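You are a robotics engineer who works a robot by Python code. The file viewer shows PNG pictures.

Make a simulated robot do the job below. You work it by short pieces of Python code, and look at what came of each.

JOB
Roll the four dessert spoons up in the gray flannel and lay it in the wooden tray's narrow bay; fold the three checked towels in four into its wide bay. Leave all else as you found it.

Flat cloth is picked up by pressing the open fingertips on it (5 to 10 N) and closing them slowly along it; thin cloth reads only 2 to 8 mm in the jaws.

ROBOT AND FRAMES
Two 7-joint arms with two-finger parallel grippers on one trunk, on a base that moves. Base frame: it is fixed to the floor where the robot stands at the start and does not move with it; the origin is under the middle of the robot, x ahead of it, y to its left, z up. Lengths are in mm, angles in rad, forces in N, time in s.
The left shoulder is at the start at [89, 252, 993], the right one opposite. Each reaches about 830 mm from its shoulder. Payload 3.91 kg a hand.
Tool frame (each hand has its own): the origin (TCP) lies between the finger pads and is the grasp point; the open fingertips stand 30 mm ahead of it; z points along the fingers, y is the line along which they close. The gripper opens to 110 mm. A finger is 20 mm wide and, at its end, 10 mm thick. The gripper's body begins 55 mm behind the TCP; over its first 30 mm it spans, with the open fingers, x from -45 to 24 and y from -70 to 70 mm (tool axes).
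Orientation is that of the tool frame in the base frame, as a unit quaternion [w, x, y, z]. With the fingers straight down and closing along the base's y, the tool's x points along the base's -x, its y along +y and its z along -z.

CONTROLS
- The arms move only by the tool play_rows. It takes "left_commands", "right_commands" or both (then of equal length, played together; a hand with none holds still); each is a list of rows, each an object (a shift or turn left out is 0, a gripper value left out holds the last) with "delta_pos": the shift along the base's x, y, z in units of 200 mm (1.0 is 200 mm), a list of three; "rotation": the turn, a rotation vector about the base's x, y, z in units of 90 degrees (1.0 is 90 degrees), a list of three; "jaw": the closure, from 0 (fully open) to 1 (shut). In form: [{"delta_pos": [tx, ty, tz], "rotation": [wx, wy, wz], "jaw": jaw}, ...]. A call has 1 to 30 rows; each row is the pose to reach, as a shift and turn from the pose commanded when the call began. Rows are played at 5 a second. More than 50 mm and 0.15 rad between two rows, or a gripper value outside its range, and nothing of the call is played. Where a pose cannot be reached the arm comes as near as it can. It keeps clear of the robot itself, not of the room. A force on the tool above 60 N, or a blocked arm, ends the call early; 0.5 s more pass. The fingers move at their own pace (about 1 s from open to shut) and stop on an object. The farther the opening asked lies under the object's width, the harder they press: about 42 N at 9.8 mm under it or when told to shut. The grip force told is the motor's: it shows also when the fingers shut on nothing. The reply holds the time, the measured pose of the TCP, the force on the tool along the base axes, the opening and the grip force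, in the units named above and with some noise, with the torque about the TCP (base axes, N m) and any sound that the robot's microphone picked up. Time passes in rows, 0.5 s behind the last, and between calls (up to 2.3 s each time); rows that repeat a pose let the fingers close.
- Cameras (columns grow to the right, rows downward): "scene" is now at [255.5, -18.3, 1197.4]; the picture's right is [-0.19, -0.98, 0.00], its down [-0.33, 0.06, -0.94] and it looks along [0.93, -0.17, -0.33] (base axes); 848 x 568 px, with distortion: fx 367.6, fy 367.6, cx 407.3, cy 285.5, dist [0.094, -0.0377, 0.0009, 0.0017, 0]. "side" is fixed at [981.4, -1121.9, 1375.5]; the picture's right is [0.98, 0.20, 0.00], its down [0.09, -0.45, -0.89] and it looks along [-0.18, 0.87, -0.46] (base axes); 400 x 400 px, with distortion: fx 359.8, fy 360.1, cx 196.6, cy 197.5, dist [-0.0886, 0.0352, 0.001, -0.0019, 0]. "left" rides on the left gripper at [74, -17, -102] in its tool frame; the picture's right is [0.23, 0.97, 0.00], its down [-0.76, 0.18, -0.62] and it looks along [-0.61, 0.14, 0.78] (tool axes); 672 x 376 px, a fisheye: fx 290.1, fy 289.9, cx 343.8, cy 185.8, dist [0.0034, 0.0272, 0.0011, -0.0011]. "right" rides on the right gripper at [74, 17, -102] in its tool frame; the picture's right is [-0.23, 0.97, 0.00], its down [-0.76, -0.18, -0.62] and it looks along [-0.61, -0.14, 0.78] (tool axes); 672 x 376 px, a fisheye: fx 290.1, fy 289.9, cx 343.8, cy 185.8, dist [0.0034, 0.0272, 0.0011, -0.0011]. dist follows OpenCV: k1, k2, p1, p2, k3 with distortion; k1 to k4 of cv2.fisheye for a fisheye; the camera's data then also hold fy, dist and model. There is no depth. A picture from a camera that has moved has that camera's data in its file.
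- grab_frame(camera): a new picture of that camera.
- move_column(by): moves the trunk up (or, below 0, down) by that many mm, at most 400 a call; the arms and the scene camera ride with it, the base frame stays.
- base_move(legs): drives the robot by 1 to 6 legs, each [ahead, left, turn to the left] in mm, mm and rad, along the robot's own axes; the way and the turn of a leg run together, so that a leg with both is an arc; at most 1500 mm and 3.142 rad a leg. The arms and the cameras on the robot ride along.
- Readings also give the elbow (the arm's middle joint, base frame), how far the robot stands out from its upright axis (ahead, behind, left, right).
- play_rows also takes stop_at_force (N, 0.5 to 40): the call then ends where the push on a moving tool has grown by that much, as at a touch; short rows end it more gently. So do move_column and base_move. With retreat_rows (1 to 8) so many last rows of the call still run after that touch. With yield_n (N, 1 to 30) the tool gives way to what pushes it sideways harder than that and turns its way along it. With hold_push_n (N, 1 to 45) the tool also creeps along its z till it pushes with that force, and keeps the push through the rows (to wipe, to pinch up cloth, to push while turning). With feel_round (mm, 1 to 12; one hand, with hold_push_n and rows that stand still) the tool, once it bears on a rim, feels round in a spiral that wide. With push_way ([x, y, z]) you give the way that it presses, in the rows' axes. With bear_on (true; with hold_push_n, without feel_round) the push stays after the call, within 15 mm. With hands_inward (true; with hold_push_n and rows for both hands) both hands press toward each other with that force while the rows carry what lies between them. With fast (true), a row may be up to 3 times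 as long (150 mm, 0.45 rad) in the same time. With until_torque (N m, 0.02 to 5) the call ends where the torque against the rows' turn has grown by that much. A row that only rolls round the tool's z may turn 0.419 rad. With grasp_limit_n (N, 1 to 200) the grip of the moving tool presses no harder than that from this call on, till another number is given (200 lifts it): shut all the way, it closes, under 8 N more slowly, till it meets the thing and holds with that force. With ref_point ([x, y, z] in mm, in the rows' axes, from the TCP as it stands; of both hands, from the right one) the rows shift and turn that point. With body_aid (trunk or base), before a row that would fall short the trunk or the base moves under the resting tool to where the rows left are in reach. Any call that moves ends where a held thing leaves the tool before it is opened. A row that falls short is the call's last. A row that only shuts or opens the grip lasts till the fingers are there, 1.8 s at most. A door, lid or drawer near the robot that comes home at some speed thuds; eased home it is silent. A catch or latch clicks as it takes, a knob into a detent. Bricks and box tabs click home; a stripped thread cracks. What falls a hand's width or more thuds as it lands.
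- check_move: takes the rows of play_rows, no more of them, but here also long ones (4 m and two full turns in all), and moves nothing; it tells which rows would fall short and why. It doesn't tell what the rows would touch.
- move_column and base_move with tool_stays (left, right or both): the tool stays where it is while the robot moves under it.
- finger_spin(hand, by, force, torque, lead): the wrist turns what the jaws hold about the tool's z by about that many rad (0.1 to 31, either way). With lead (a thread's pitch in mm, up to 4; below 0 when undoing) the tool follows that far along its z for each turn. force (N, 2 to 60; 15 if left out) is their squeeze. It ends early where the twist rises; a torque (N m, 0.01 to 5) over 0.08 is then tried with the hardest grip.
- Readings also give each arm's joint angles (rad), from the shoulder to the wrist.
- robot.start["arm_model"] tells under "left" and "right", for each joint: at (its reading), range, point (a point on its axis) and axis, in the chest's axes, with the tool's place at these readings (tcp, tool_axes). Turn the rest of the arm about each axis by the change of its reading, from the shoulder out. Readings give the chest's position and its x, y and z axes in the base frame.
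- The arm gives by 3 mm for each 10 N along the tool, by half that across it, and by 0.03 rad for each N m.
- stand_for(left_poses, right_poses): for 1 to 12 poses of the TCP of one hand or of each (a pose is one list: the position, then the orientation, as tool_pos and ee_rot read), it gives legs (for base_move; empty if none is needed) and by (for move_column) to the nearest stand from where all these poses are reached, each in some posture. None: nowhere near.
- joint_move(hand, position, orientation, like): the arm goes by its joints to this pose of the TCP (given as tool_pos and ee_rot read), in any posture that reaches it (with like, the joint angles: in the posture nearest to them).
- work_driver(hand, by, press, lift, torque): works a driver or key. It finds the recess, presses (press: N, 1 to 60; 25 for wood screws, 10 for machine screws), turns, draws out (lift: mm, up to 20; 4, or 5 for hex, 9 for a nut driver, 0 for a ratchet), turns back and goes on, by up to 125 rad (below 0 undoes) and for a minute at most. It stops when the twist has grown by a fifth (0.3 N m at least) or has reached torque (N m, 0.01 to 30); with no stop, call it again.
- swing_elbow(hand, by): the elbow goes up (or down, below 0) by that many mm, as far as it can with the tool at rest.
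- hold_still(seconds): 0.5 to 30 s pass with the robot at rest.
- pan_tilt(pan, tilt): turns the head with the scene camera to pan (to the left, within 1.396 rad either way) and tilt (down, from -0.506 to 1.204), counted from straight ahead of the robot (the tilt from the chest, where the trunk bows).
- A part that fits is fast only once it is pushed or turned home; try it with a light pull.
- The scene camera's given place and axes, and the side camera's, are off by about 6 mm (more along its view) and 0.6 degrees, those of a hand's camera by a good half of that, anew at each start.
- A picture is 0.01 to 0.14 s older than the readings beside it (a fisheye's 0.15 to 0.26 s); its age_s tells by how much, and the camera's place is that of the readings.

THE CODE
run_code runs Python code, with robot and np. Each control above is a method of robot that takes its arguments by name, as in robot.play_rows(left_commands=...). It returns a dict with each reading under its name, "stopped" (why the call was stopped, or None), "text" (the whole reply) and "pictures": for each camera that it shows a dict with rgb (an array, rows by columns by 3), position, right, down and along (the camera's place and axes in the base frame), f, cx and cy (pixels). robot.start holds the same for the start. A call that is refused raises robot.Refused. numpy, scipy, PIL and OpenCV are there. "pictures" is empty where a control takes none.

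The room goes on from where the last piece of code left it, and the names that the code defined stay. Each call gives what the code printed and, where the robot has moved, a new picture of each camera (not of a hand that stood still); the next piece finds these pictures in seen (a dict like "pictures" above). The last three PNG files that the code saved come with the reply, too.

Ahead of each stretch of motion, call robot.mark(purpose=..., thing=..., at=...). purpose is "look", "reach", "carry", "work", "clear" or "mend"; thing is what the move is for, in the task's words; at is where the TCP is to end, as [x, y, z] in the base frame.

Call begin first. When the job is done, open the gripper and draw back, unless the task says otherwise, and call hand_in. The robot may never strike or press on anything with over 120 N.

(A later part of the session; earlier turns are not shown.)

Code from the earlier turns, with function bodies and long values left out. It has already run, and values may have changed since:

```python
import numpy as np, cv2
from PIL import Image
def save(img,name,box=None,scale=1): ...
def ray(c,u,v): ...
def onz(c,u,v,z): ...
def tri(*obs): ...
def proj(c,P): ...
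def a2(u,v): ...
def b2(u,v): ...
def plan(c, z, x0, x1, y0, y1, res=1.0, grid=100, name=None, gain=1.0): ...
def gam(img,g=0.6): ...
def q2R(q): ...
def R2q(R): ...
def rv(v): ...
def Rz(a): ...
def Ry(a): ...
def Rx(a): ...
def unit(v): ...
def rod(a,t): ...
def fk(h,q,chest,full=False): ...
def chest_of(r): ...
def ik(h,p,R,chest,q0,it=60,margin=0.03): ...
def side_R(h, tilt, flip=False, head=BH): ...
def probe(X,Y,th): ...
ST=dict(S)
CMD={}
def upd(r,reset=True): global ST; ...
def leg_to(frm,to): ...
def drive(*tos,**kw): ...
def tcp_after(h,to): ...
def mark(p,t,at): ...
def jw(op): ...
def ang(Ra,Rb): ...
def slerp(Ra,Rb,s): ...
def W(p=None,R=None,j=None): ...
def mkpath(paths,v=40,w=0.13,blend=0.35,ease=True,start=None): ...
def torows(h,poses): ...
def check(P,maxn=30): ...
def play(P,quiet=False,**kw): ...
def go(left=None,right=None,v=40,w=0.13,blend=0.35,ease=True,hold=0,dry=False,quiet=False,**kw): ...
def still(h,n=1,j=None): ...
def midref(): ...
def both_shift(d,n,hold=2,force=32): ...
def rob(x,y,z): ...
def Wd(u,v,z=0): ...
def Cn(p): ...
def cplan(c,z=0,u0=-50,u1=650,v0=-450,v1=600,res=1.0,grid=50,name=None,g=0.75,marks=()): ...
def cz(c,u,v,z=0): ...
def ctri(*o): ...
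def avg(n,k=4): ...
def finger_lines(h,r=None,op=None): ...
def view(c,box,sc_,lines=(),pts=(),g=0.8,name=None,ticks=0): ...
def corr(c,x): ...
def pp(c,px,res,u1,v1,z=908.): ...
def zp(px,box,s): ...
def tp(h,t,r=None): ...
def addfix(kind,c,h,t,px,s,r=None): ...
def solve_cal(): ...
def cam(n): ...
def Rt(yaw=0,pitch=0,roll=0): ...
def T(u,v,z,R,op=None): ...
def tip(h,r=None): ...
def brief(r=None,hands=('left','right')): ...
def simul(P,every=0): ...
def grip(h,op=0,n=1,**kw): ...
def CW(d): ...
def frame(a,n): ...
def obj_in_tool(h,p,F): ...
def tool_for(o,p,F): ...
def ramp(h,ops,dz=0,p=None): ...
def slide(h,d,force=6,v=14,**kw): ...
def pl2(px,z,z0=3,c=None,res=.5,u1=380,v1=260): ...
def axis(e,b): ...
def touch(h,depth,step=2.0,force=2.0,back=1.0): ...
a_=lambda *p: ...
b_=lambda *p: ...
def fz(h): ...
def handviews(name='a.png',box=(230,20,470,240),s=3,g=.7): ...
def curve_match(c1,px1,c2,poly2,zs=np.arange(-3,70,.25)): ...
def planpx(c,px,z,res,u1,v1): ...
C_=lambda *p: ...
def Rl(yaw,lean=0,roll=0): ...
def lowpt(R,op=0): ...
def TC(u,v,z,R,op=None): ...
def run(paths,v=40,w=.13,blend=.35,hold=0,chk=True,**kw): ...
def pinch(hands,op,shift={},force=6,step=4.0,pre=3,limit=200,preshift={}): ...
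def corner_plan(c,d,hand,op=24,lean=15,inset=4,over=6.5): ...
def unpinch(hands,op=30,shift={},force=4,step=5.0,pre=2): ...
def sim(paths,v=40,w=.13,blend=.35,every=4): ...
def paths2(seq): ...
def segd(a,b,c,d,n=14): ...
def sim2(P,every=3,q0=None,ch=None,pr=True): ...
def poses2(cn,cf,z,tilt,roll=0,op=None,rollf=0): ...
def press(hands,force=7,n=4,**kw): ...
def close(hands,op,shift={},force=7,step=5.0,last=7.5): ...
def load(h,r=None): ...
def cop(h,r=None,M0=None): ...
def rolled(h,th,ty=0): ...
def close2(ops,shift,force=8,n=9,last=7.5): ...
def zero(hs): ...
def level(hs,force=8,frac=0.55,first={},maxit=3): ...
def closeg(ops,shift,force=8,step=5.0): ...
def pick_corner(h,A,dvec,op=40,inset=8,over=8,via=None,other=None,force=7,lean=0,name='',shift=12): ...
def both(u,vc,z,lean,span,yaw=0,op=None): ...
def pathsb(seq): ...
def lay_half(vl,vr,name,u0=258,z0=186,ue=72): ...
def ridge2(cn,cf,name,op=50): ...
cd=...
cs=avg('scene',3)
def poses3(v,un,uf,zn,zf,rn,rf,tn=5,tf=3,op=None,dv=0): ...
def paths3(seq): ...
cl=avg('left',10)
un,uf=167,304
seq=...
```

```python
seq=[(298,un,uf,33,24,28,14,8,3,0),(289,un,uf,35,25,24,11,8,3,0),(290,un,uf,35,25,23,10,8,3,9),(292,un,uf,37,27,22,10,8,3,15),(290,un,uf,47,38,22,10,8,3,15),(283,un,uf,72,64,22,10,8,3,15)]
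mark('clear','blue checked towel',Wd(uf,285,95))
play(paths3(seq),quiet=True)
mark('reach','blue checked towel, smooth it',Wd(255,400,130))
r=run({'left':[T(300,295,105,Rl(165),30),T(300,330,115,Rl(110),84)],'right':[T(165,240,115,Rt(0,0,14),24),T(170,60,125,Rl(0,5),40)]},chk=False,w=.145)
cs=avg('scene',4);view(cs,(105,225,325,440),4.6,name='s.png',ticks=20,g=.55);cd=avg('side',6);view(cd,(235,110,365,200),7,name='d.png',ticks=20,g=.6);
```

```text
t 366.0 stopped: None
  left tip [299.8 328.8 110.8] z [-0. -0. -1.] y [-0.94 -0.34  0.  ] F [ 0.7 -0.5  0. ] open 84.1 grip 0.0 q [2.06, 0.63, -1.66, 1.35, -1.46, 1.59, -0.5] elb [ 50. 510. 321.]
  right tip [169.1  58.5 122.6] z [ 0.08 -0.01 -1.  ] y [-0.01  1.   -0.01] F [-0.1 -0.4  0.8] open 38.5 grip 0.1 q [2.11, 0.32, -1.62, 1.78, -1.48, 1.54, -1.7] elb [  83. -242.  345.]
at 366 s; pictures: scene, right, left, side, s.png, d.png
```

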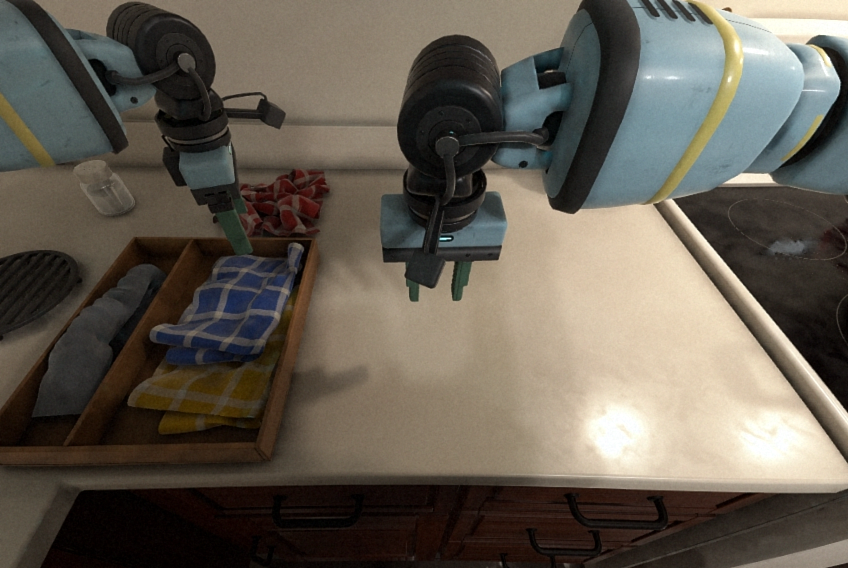

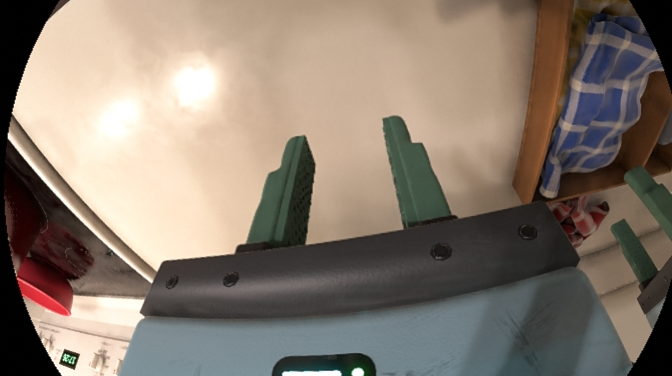

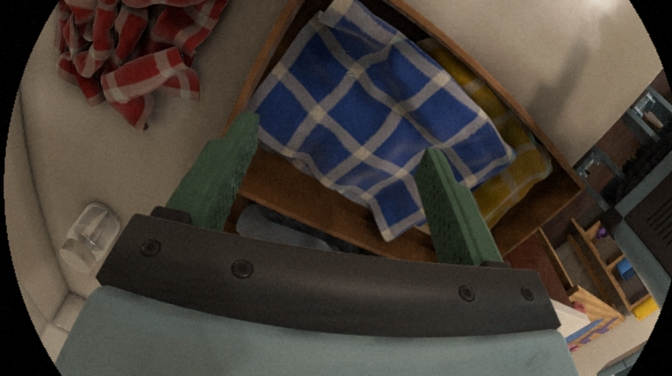

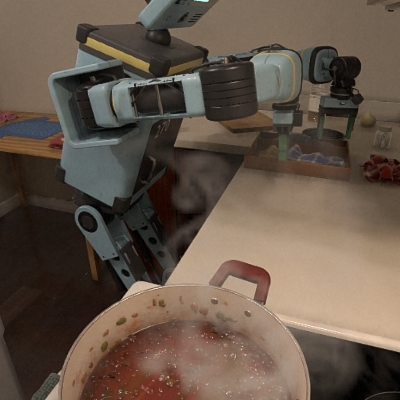

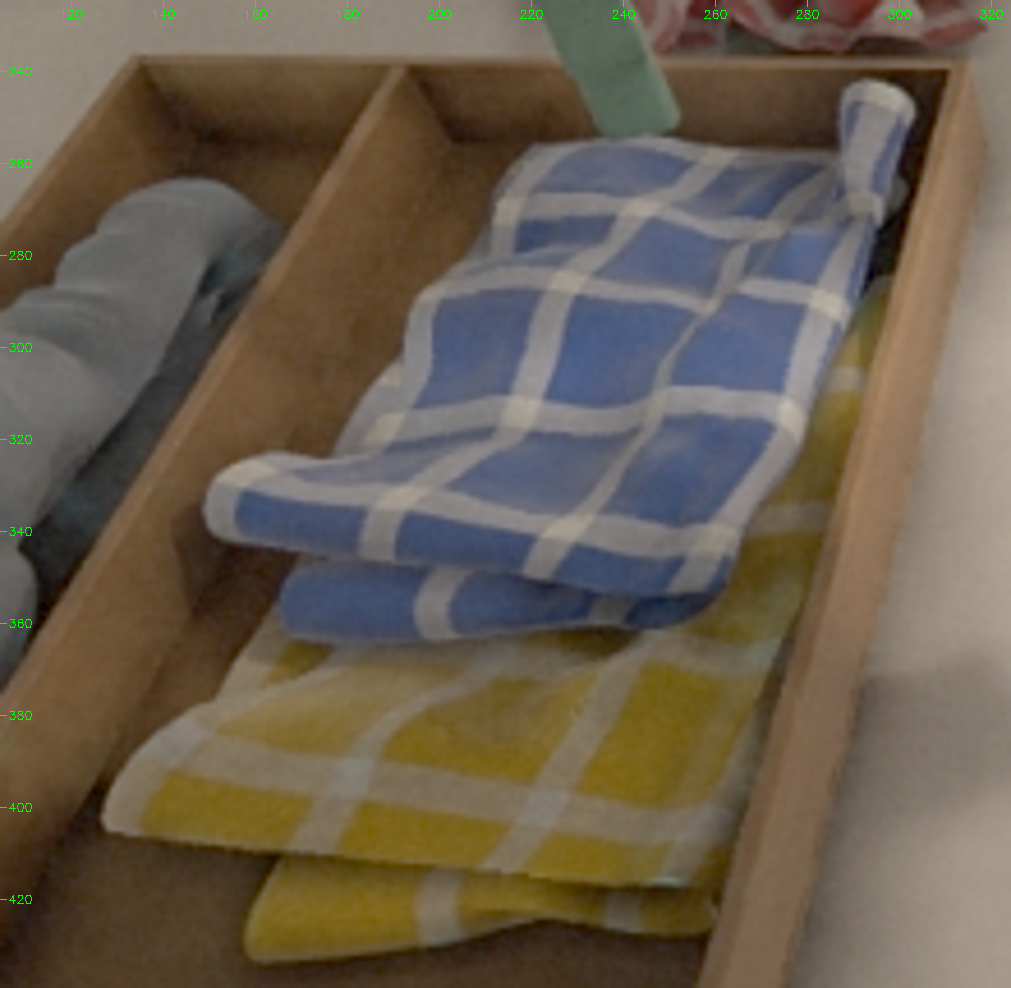

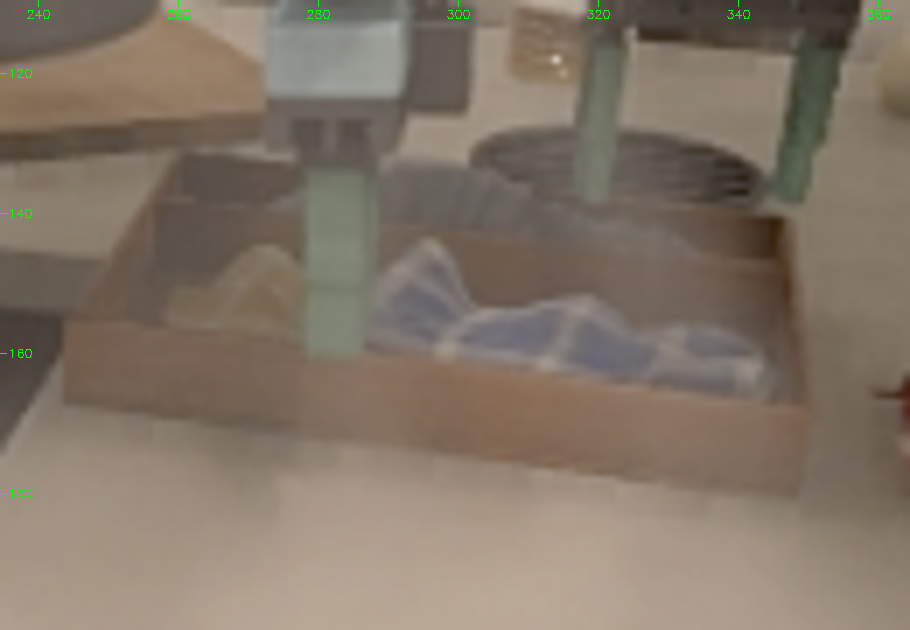

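```python
cl=avg('left',3)
print(ctri((cs,150,335),(cl,389,240)),ctri((cs,163,324),(cd,296,144)),ctri((cs,295,243),(cd,342,162)))
mark('work','blue checked towel, pat it flat',Wd(280,280,45))
r=run({'left':[T(280,312,62,Rl(90),84),T(280,300,44,Rl(90),84),T(280,281,22,Rl(90),84),T(280,279,15,Rl(90),84)]},chk=False,v=25,w=.14,quiet=True)
r=press(('left',),8,2)
mark('work','blue checked towel, pat it flat',Wd(205,392,47))
r=run({'left':[T(280,284,60,Rl(90),84),T(210,392,72,Rl(90),84),T(206,392,17,Rl(90),84)]},chk=False,v=32,quiet=True)
p,R=CMD['left']
r=play({'left':[(p,R,jw(84))]*2+[(p+CW([-2.2*i,0,0]),R,jw(84+5*i)) for i in range(1,3)]},hold_push_n=7,push_way=[0,0,-1])
mark('reach','red checked towel',Wd(350,300,150))
r=run({'left':[T(203,392,75,Rl(90),90),T(352,290,120,Rt(20,22),40)]},chk=False,w=.145)
cs=avg('scene',4);view(cs,(105,225,325,440),4.6,name='s.png',ticks=20,g=.55)
cl=avg('left',6);view(cl,(180,20,560,260),3,name='l.png',ticks=20,g=.55);
```

```text
(array([172.3, 432.9,  38.1]), [1.1, 1.1]) (array([183.5, 417.1,  43.2]), [1.9, 1.9]) (array([339.9, 273.8,  48.5]), [2.2, 2.2])
t 368.1 stopped: None
  left tip [280.5 278.   13.4] z [-0.01  0.   -1.  ] y [-1.    0.01  0.01] F [1.1 2.7 7.1] open 84.1 grip 0.4 q [1.9, 0.56, -1.69, 1.43, -1.57, 1.44, -0.71] elb [ 63. 490. 275.]
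t 371.5 stopped: None
  left tip [202.  391.3  12.8] z [ 0. -0. -1.] y [-1.   -0.01 -0.  ] F [ 3.  -1.1  6.6] open 93.6 grip 0.0 q [1.91, 0.98, -1.71, 1.82, -1.61, 1.42, -0.72] elb [-23. 600. 278.]
t 374.2 stopped: None
  left tip [351.1 289.9 116.8] z [ 0.38  0.   -0.93] y [-0.31  0.94 -0.13] F [ 0.9 -0.2 -0.7] open 39.8 grip 0.0 q [2.05, 0.62, -1.65, 1.52, -1.78, 1.33, -1.87] elb [ 51. 510. 318.]
at 374 s; pictures: scene, left, side, s.png, l.png
```

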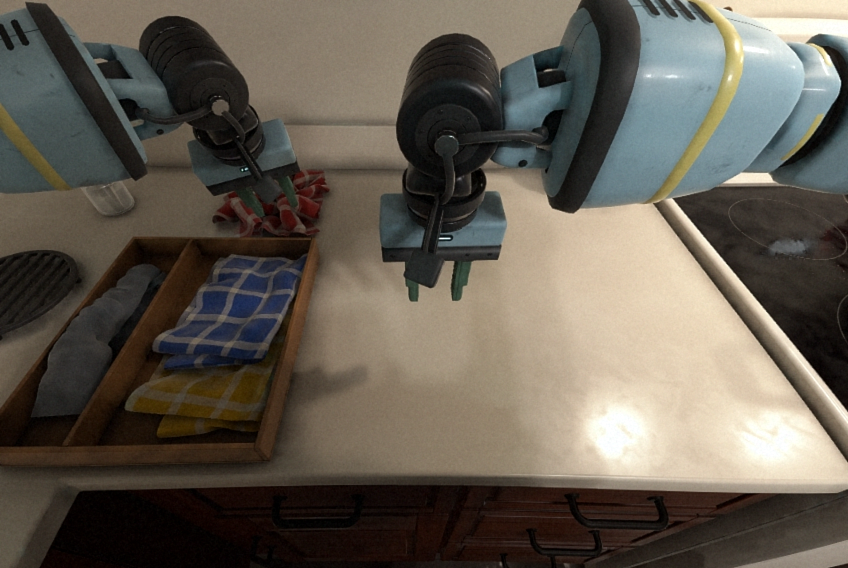

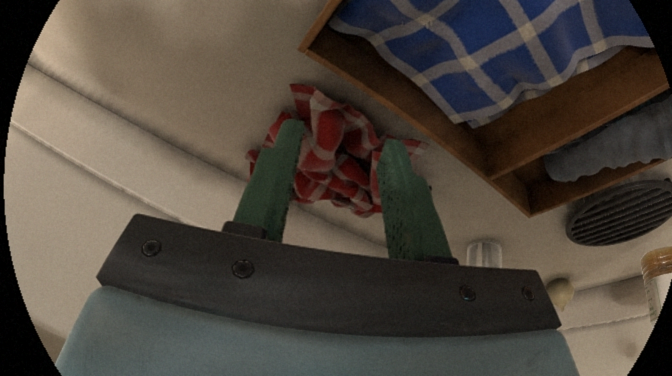

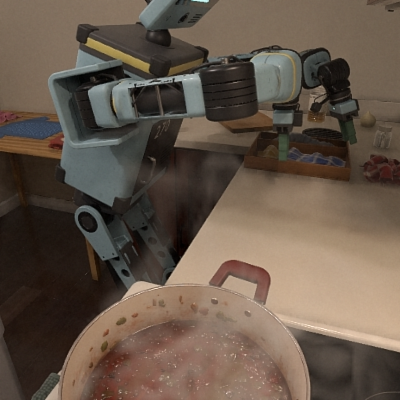

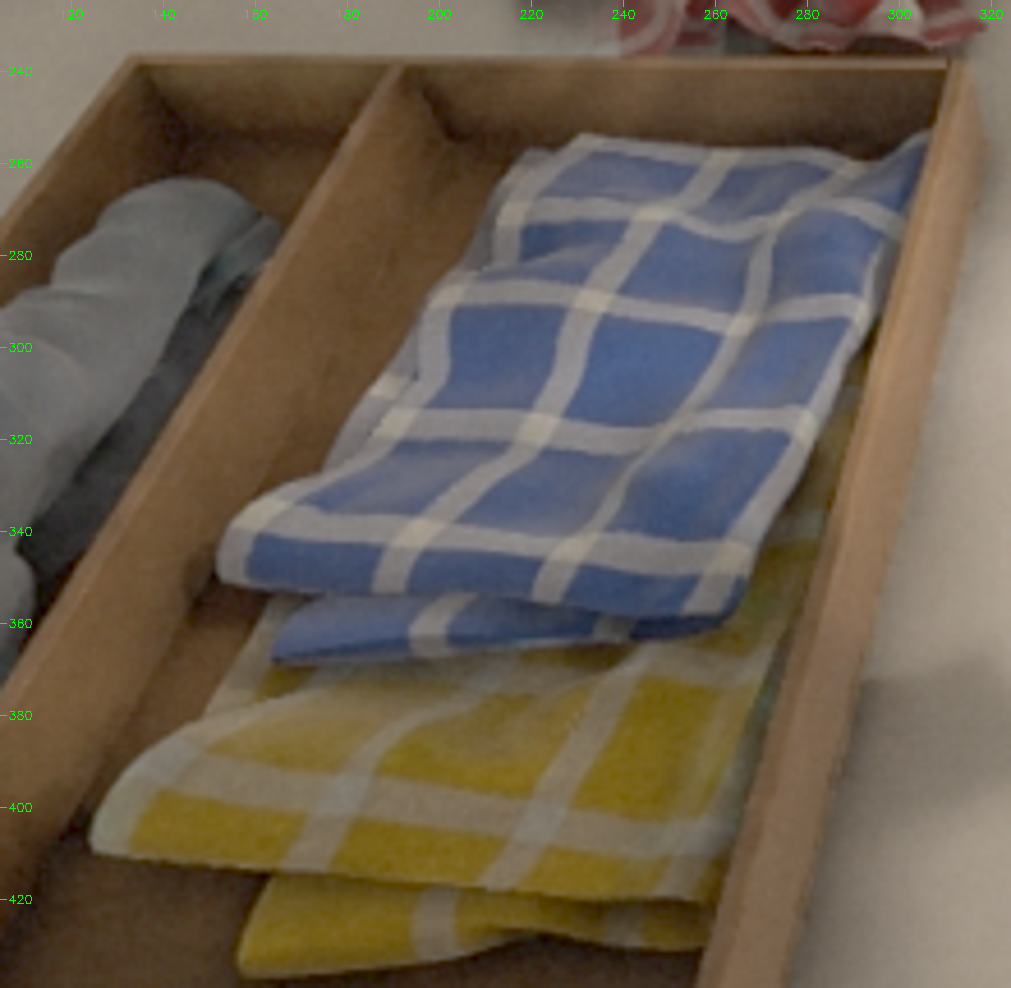

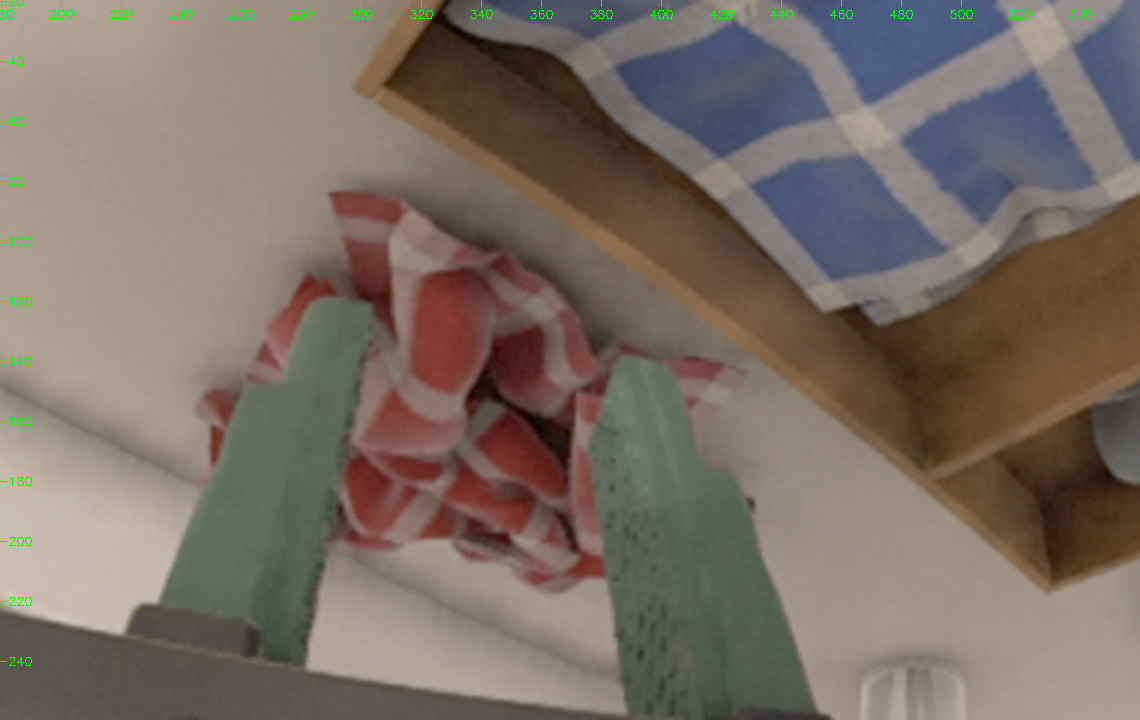

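```python
view(cs,(205,160,340,245),8,name='s.png',ticks=10,g=.6);view(cl,(235,70,440,225),5.5,name='l.png',ticks=10,g=.55)
A,e=ctri((cs,318.5,230.5),(cl,290,84));print(A,e,cz(cl,290,84,3),cz(cl,313,86,3),cz(cl,298,118,3),'left corner',cz(cl,428,143,10))
for le in (8,12,16):
    print(le);sim({'left':[T(436,270,3,Rl(0,le),20)]},every=50)
```

```text
[430.9 256.4   4.5] [2.7, 2.7] [435.4 255.    3. ] [423.6 274.7   3. ] [473.1 280.6   3. ] left corner [403.3 399.4  10. ]
8
left 0 [363. 287. 105.] 0.0 0.0 [ 2.03  0.58 -1.65  1.42 -1.75  1.32 -1.96] elb [ 59. 497. 312.]
left 4 [436. 270.   3.] 2.8 0.01 [ 1.83 -0.02 -1.63  0.19 -1.56  1.33 -2.93] elb [ 96. 304. 251.]
12
left 0 [363. 287. 105.] 0.0 0.0 [ 2.03  0.59 -1.65  1.43 -1.76  1.32 -1.95] elb [ 58. 498. 312.]
left 4 [436. 270.   3.] 0.1 0.0 [ 1.84  0.16 -1.65  0.56 -1.62  1.26 -2.72] elb [ 98. 362. 254.]
16
left 0 [363. 287. 105.] 0.0 0.0 [ 2.03  0.59 -1.65  1.44 -1.77  1.31 -1.95] elb [ 58. 499. 312.]
left 4 [436. 270.   3.] 0.1 0.0 [ 1.84  0.25 -1.67  0.75 -1.68  1.19 -2.6 ] elb [ 94. 392. 255.]
at 374 s; pictures: s.png, l.png
```

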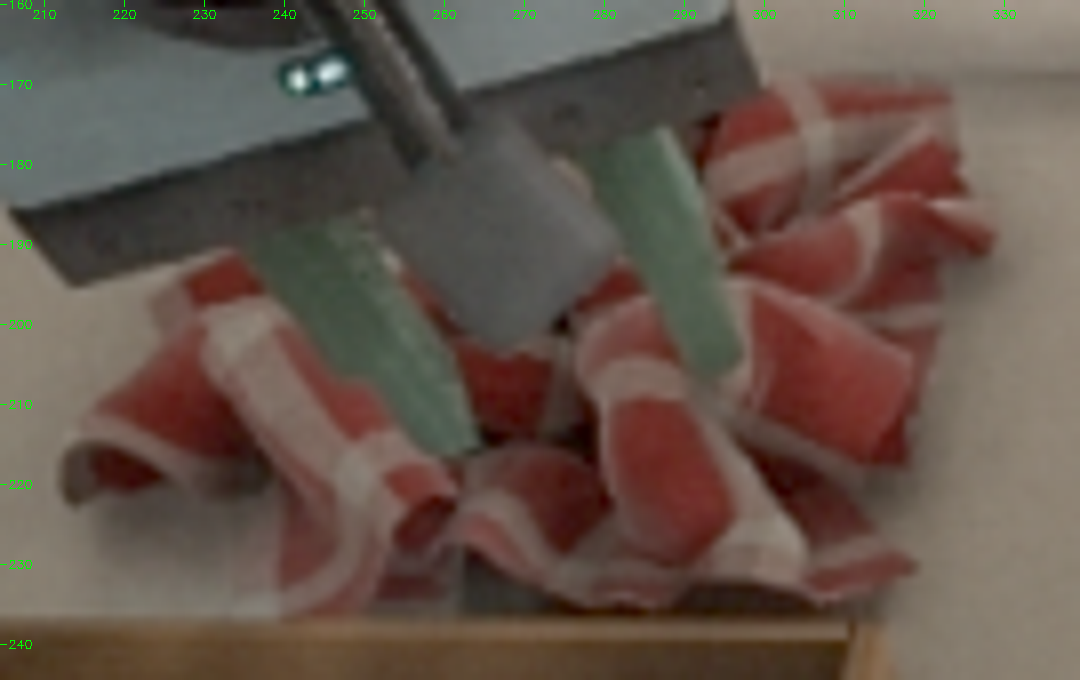

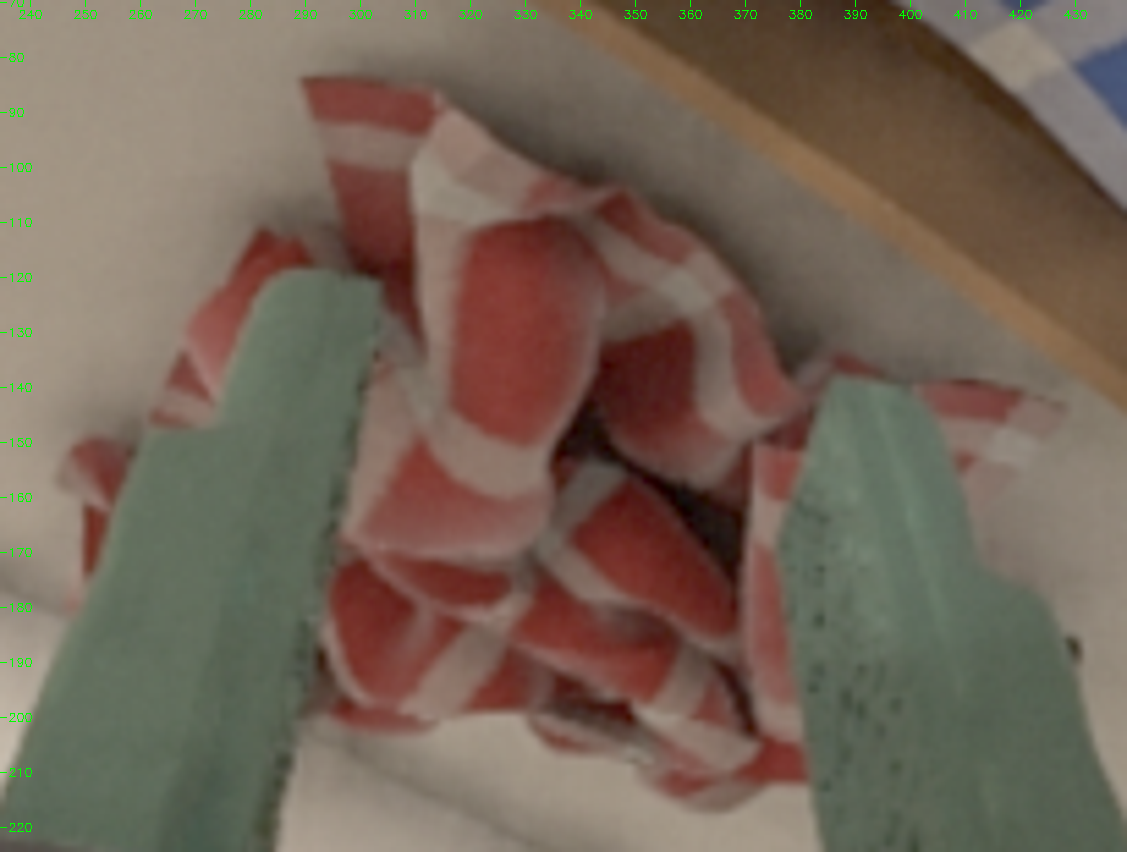

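```python
mark('reach','red checked towel',Wd(432,268,32))
r=run({'left':[TC(430,248,55,Rl(25,17),0),TC(447,252,16,Rl(25,17),0),TC(439,270,5,Rl(25,17),0),TC(439,270,2,Rl(25,17),0)],
       'right':[T(190,-120,120,Rl(-5,5),42),T(200,-200,112,Rl(-8,5),42),T(203,-222,110,Rl(-10,5),42),T(203,-225,110,Rl(-10,5),42)]},v=34,chk=False,quiet=True)
r=press(('left',),6,2)
cl=avg('left',3);view(cl,(220,40,500,230),3.6,name='l.png',g=.55)
P=mkpath({'left':[TC(418,160,0,Rl(15,22)),TC(352,55,0,Rl(3,20)),TC(278,-25,0,Rl(-5,14))]},v=22,w=.05,blend=.5);simul(P)
```

```text
t 377.4 stopped: None
  left tip [446.9 274.2   3.9] z [ 0.27  0.12 -0.96] y [-0.42  0.91 -0.  ] F [ 0.2 -1.2  5.9] open 0.0 grip 32.5 q [1.83, 0.1, -1.68, 0.52, -1.74, 1.24, -2.23] elb [ 98. 344. 254.]
 sim left worst 0.2 q end [1.85, -0.2, -1.71, 0.95, -1.77, 1.31, -2.03] elbow end [ 84. 245. 259.] elbow box [ 84. 245. 254.] [ 97. 344. 260.]
at 377 s; pictures: scene, right, left, side, l.png
```

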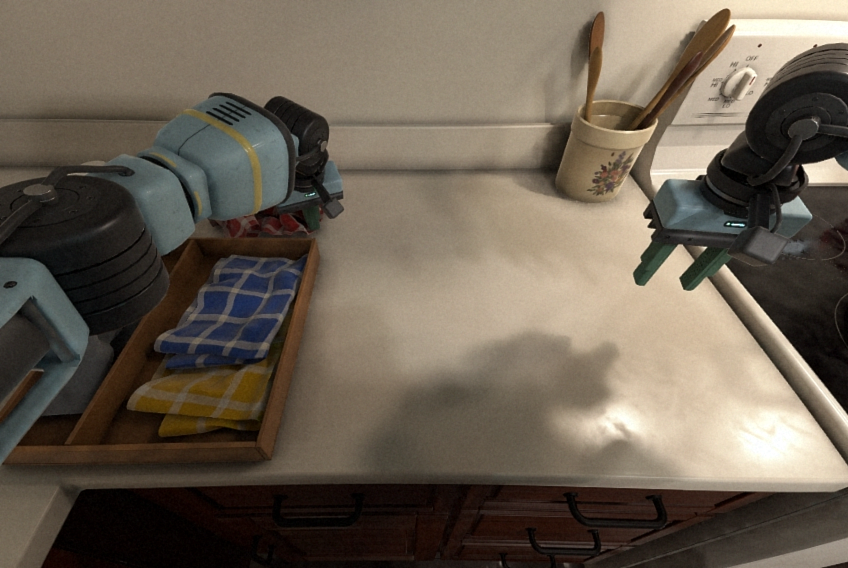

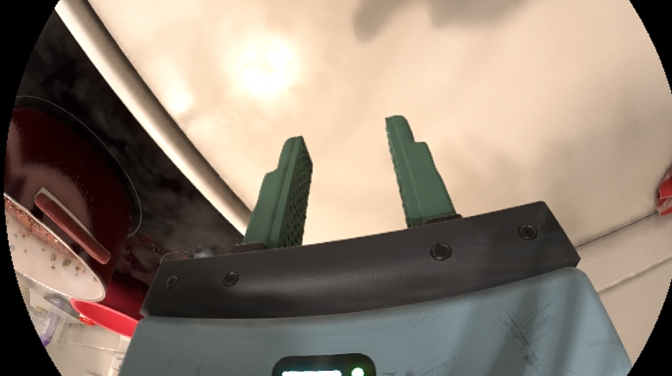

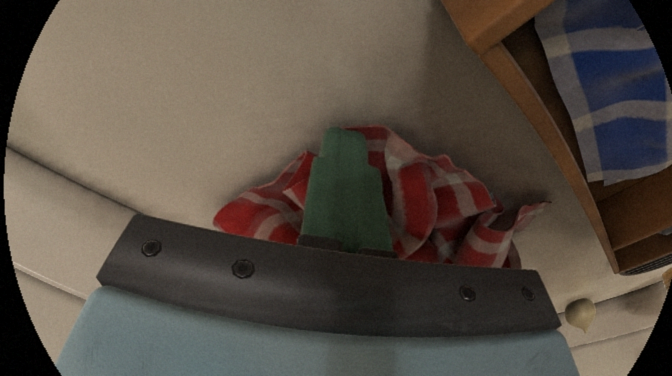

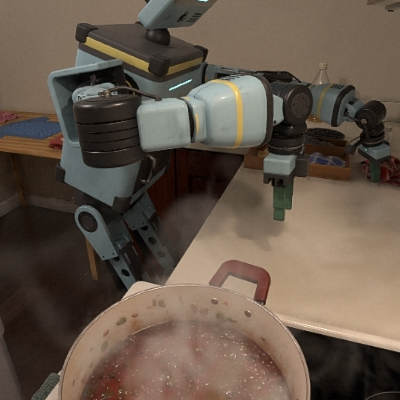

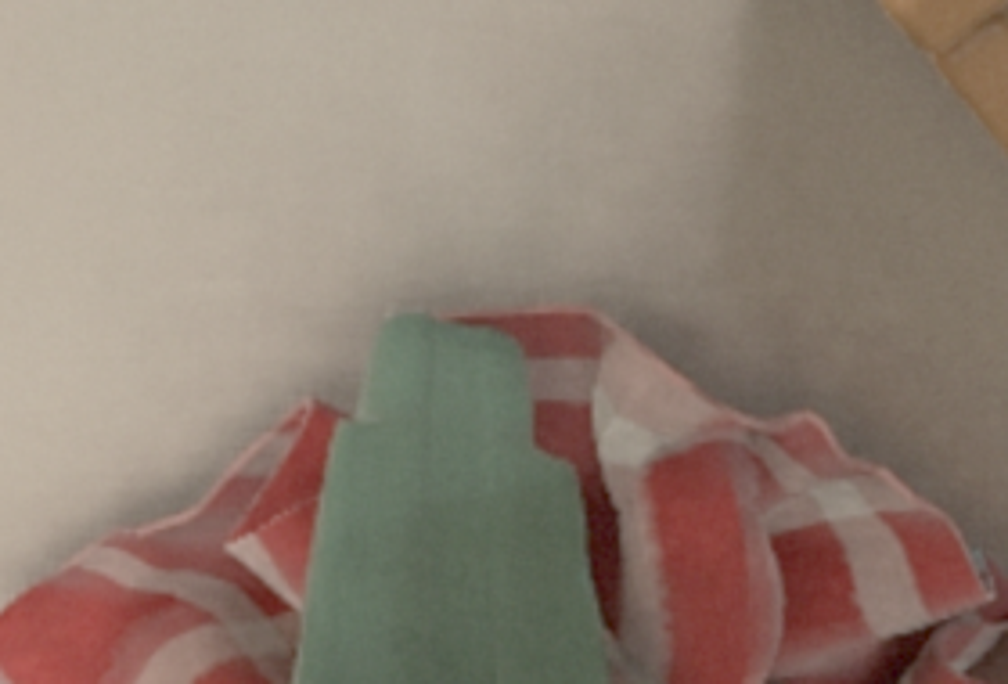

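```python
go(left=[TC(440,271,7,Rl(25,17)),TC(443,282,7,Rl(25,17)),TC(443,282,1.5,Rl(25,17))],v=8,ease=False,quiet=True)
r=press(('left',),6,2)
mark('carry','red checked towel',Wd(278,-20,32))
z0=tip('left')[2]-2.9;print(z0)
P=mkpath({'left':[TC(422,165,z0,Rl(15,19)),TC(355,60,z0,Rl(3,19)),TC(280,-18,z0,Rl(-5,16))]},v=22,w=.05,blend=.5)
r=play(P,hold_push_n=6,push_way=[0,0,-1])
cl=avg('left',3);cs=avg('scene',3)
```

```text
t 378.9 stopped: None
  left tip [450.9 285.9   4.1] z [ 0.26  0.13 -0.96] y [-0.42  0.91  0.  ] F [-0.3 -0.6  6.6] open 0.0 grip 32.2 q [1.82, 0.08, -1.68, 0.42, -1.73, 1.24, -2.3] elb [ 97. 334. 251.]
1.1999999999999997
t 382.8 stopped: None
  left tip [290.8 -18.2   4. ] z [ 0.28 -0.02 -0.96] y [ 0.09  1.   -0.  ] F [1.5 0.8 5.1] open 0.0 grip 32.3 q [1.86, -0.16, -1.73, 1.02, -1.81, 1.29, -1.98] elb [ 87. 258. 262.]
at 383 s; pictures: scene, left, side
```

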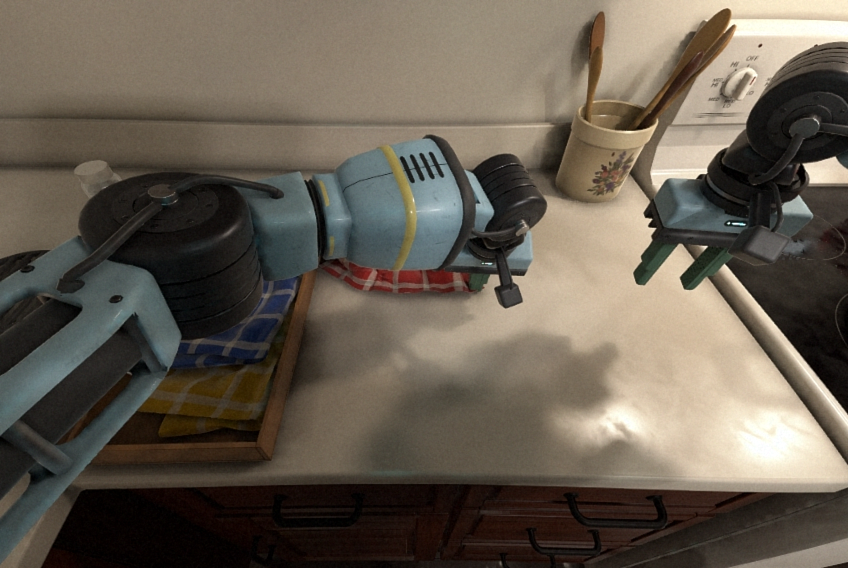

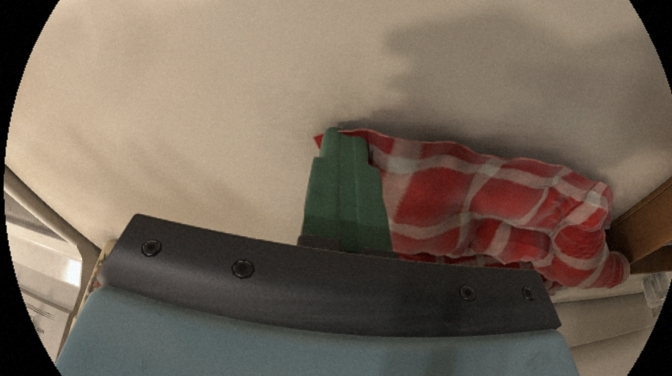

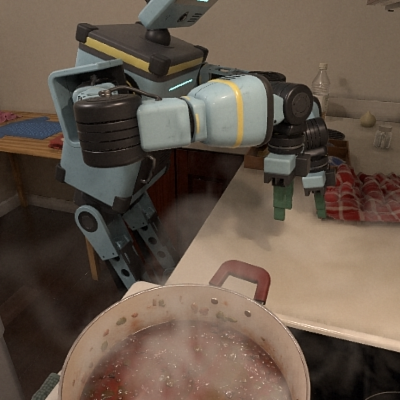

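```python
P=mkpath({'left':[TC(250,-58,z0,Rl(-5,16))]},v=20,w=.05);simul(P)
r=play(P,hold_push_n=6,push_way=[0,0,-1],quiet=True)
mark('reach','red checked towel',Wd(270,215,130))
r=run({'left':[TC(248,-58,45,Rl(-5,16),10),T(255,60,100,Rl(-5,14),30),T(268,225,105,Rl(-5,10),40)],'right':[T(203,-222,110,Rl(-10,5),42),T(208,-190,105,Rl(-8,5),42),T(222,-95,80,Rl(-5,5),42)]},chk=False,hold=1)
cs=avg('scene',4);cl=avg('left',4);cr=avg('right',4)
cplan(cs,5,180,600,-150,330,0.5,name='p.png',g=.65);view(cl,(100,0,420,250),3.2,name='l.png',ticks=20,g=.55);view(cr,(330,40,660,250),3.2,name='r.png',ticks=20,g=.75);
```

```text
sim left worst 0.3 q end [1.85, -0.25, -1.73, 1.0, -1.81, 1.32, -1.91] elbow end [ 78. 227. 261.] elbow box [ 78. 227. 261.] [ 86. 253. 262.]
t 386.8 stopped: None
  left tip [267.3 224.3 101.9] z [ 0.17 -0.01 -0.99] y [0.09 1.   0.  ] F [ 0.8 -1.  -0.4] open 40.0 grip 0.1 q [2.02, 0.55, -1.61, 1.64, -1.63, 1.49, -2.13] elb [ 64. 486. 314.]
  right tip [220.8 -96.2  77.9] z [ 0.08 -0.01 -1.  ] y [ 0.09  1.   -0.  ] F [-0.2 -0.3  0.5] open 41.6 grip 0.0 q [2.02, 0.69, -1.67, 1.8, -1.58, 1.49, -1.95] elb [  37. -354.  311.]
at 387 s; pictures: scene, right, left, side, p.png, l.png, r.png
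```

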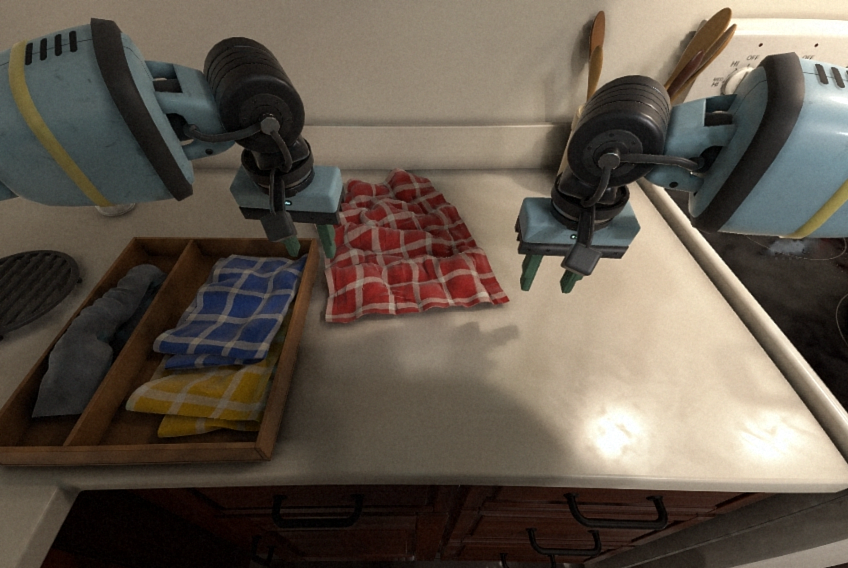

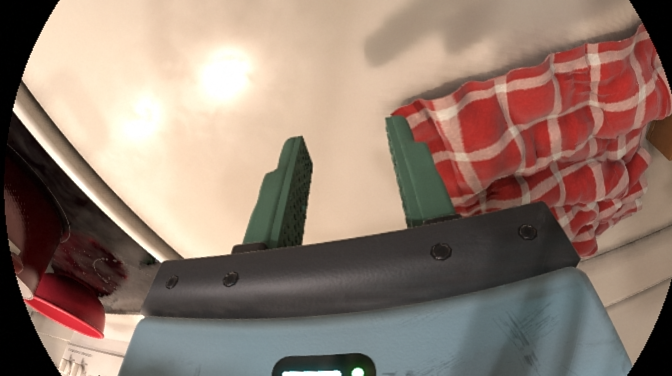

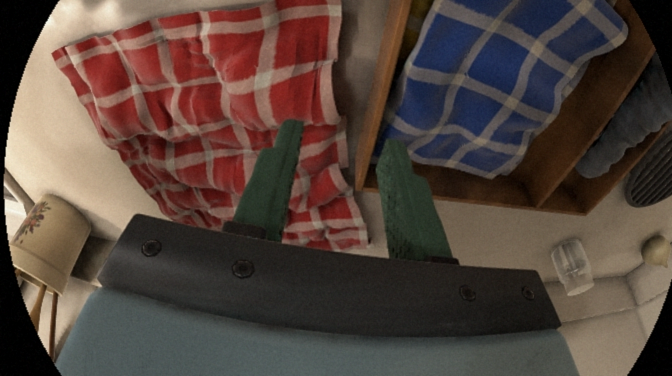

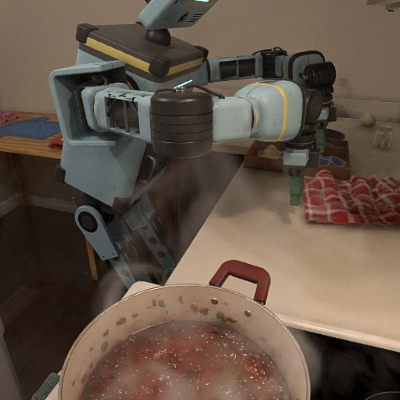

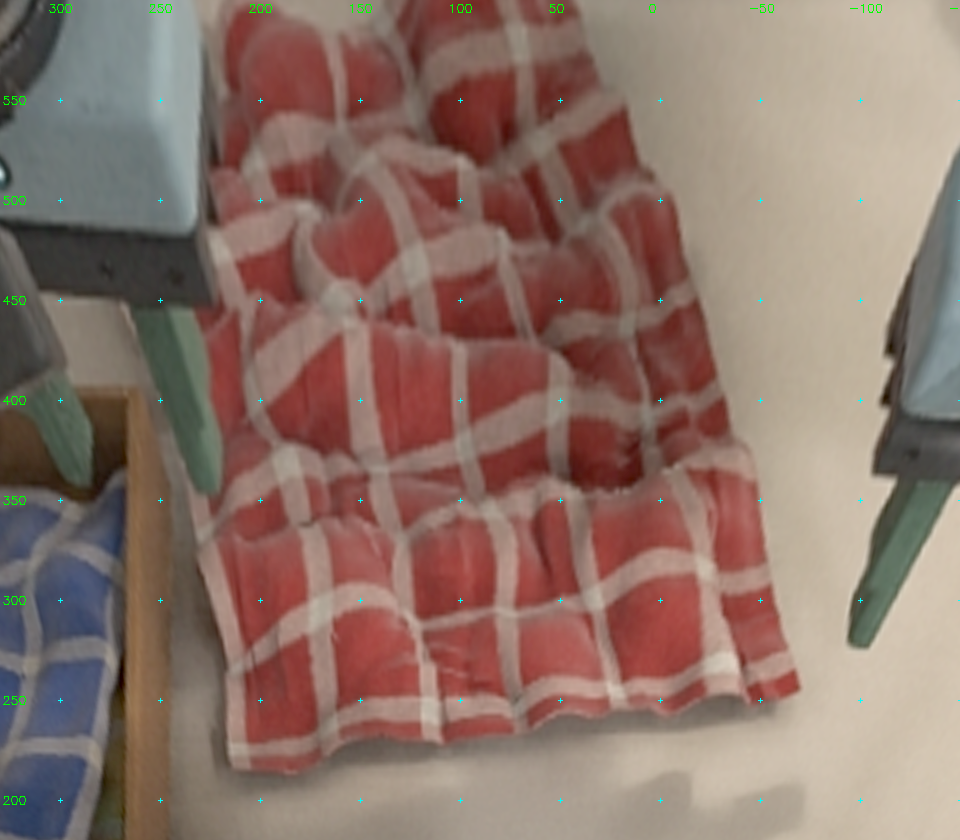

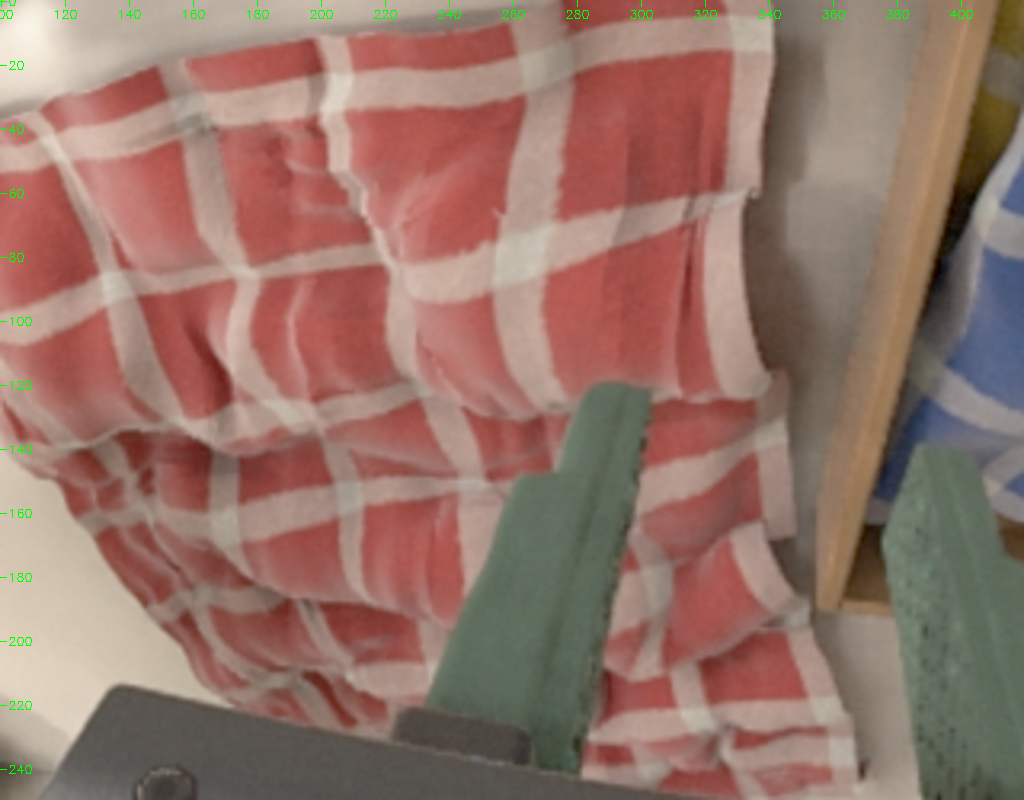

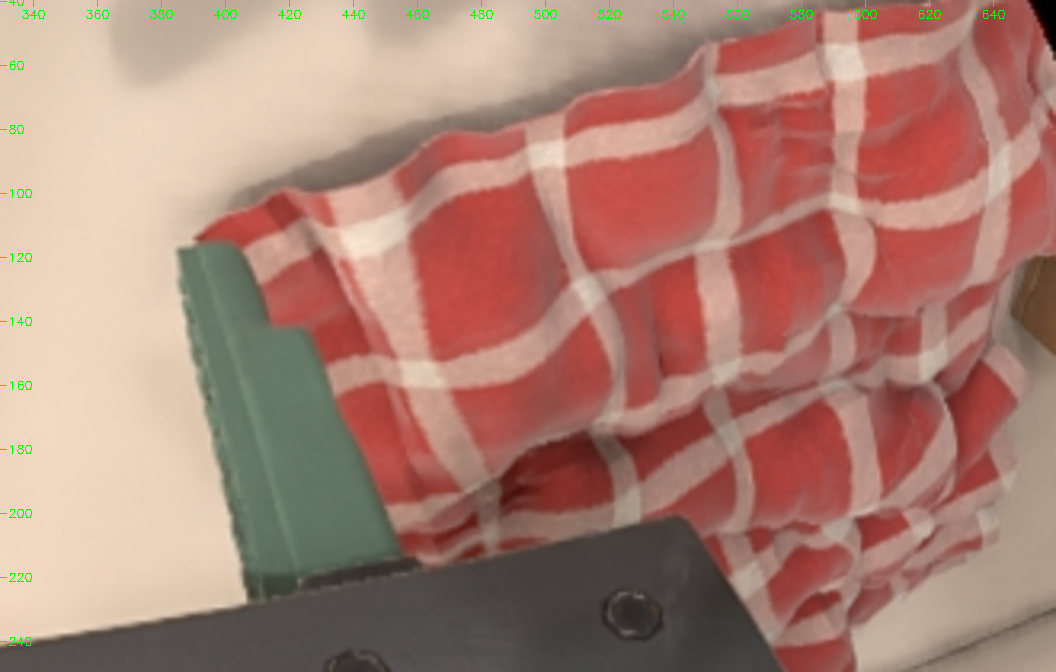

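```python
Ar,e=ctri((cs,509.5,300.5),(cr,390,114));print(Ar,e)
X,e=ctri((cs,328.5,316),(cl,334,10));print('left 1st stripe',X,e)
Al=cz(cs,326,321,max(3,X[2]));print(Al)
def pick_both(Al,dl,Ar,dr,name,op=40,inset=9,over=9,force=7):
    ml,Rl_,_,dl,yl=corner_plan(Al,np.array([dl[0],dl[1],0.]),'left',op=op,lean=0,inset=inset,over=over)
    mr,Rr_,_,dr,yr=corner_plan(Ar,np.array([dr[0],dr[1],0.]),'right',op=op,lean=0,inset=inset,over=over);print(ml,yl,mr,yr)
    mark('reach',name,Wd(ml[0],ml[1],32))
    r=run({'left':[T(*ml,42,Rl_,op)],'right':[T(*mr,42,Rr_,op)]},chk=False,v=28,hold=1,quiet=True)
    zero(['left','right']);go(left=[T(*ml,2,Rl_,op)],right=[T(*mr,2,Rr_,op)],v=18,quiet=True)
    mark('work',name,Wd(ml[0],ml[1],32))
    press(('left','right'),force,3);level(('left','right'),force,first={'left':.011,'right':.011})
    a=view(avg('left',2),(190,40,500,220),3,g=.6);b=view(avg('right',2),(190,40,500,220),3,g=.75);Image.fromarray(np.vstack([a,b])).save('pre.png')
    return dl,dr
dl,dr=pick_both(Al,(0.12,-0.99),Ar,(-0.15,0.99),'red checked towel')
```

```text
[253.2 -69.7   7.5] [0.2, 0.2]
left 1st stripe [221.8 210.1   9.6] [0.6, 0.6]
[212.9 212.    9.6]
[225.38437938 183.79733574] 6.911227119024681 [257.67918084 -39.18464421] 8.615648184164113
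t 390.2 stopped: None
  left tip [224.4 183.2   1.8] z [-0.  0. -1.] y [-0.12  0.99  0.  ] F [ 0.7 -0.8  6.7] open 40.0 grip 0.1 q [1.86, 0.43, -1.69, 1.59, -1.62, 1.44, -1.86] elb [ 80. 451. 264.]
  right tip [256.5 -39.7   1.3] z [ 0. -0. -1.] y [-0.16  0.99 -0.  ] F [ 0.2 -0.9  6.9] open 40.3 grip 0.0 q [1.89, 0.45, -1.72, 1.48, -1.58, 1.41, -2.27] elb [  75. -284.  272.]
  left cop [ -9.8 -15.3] of 25 roll 0.011
  right cop [12.4  6.8] of 25 roll 0
  left cop [-14.9  12.2] of 25 roll 0
  right cop [ 3.4 10. ] of 25 roll 0
at 391 s; pictures: scene, right, left, side, pre.png
```

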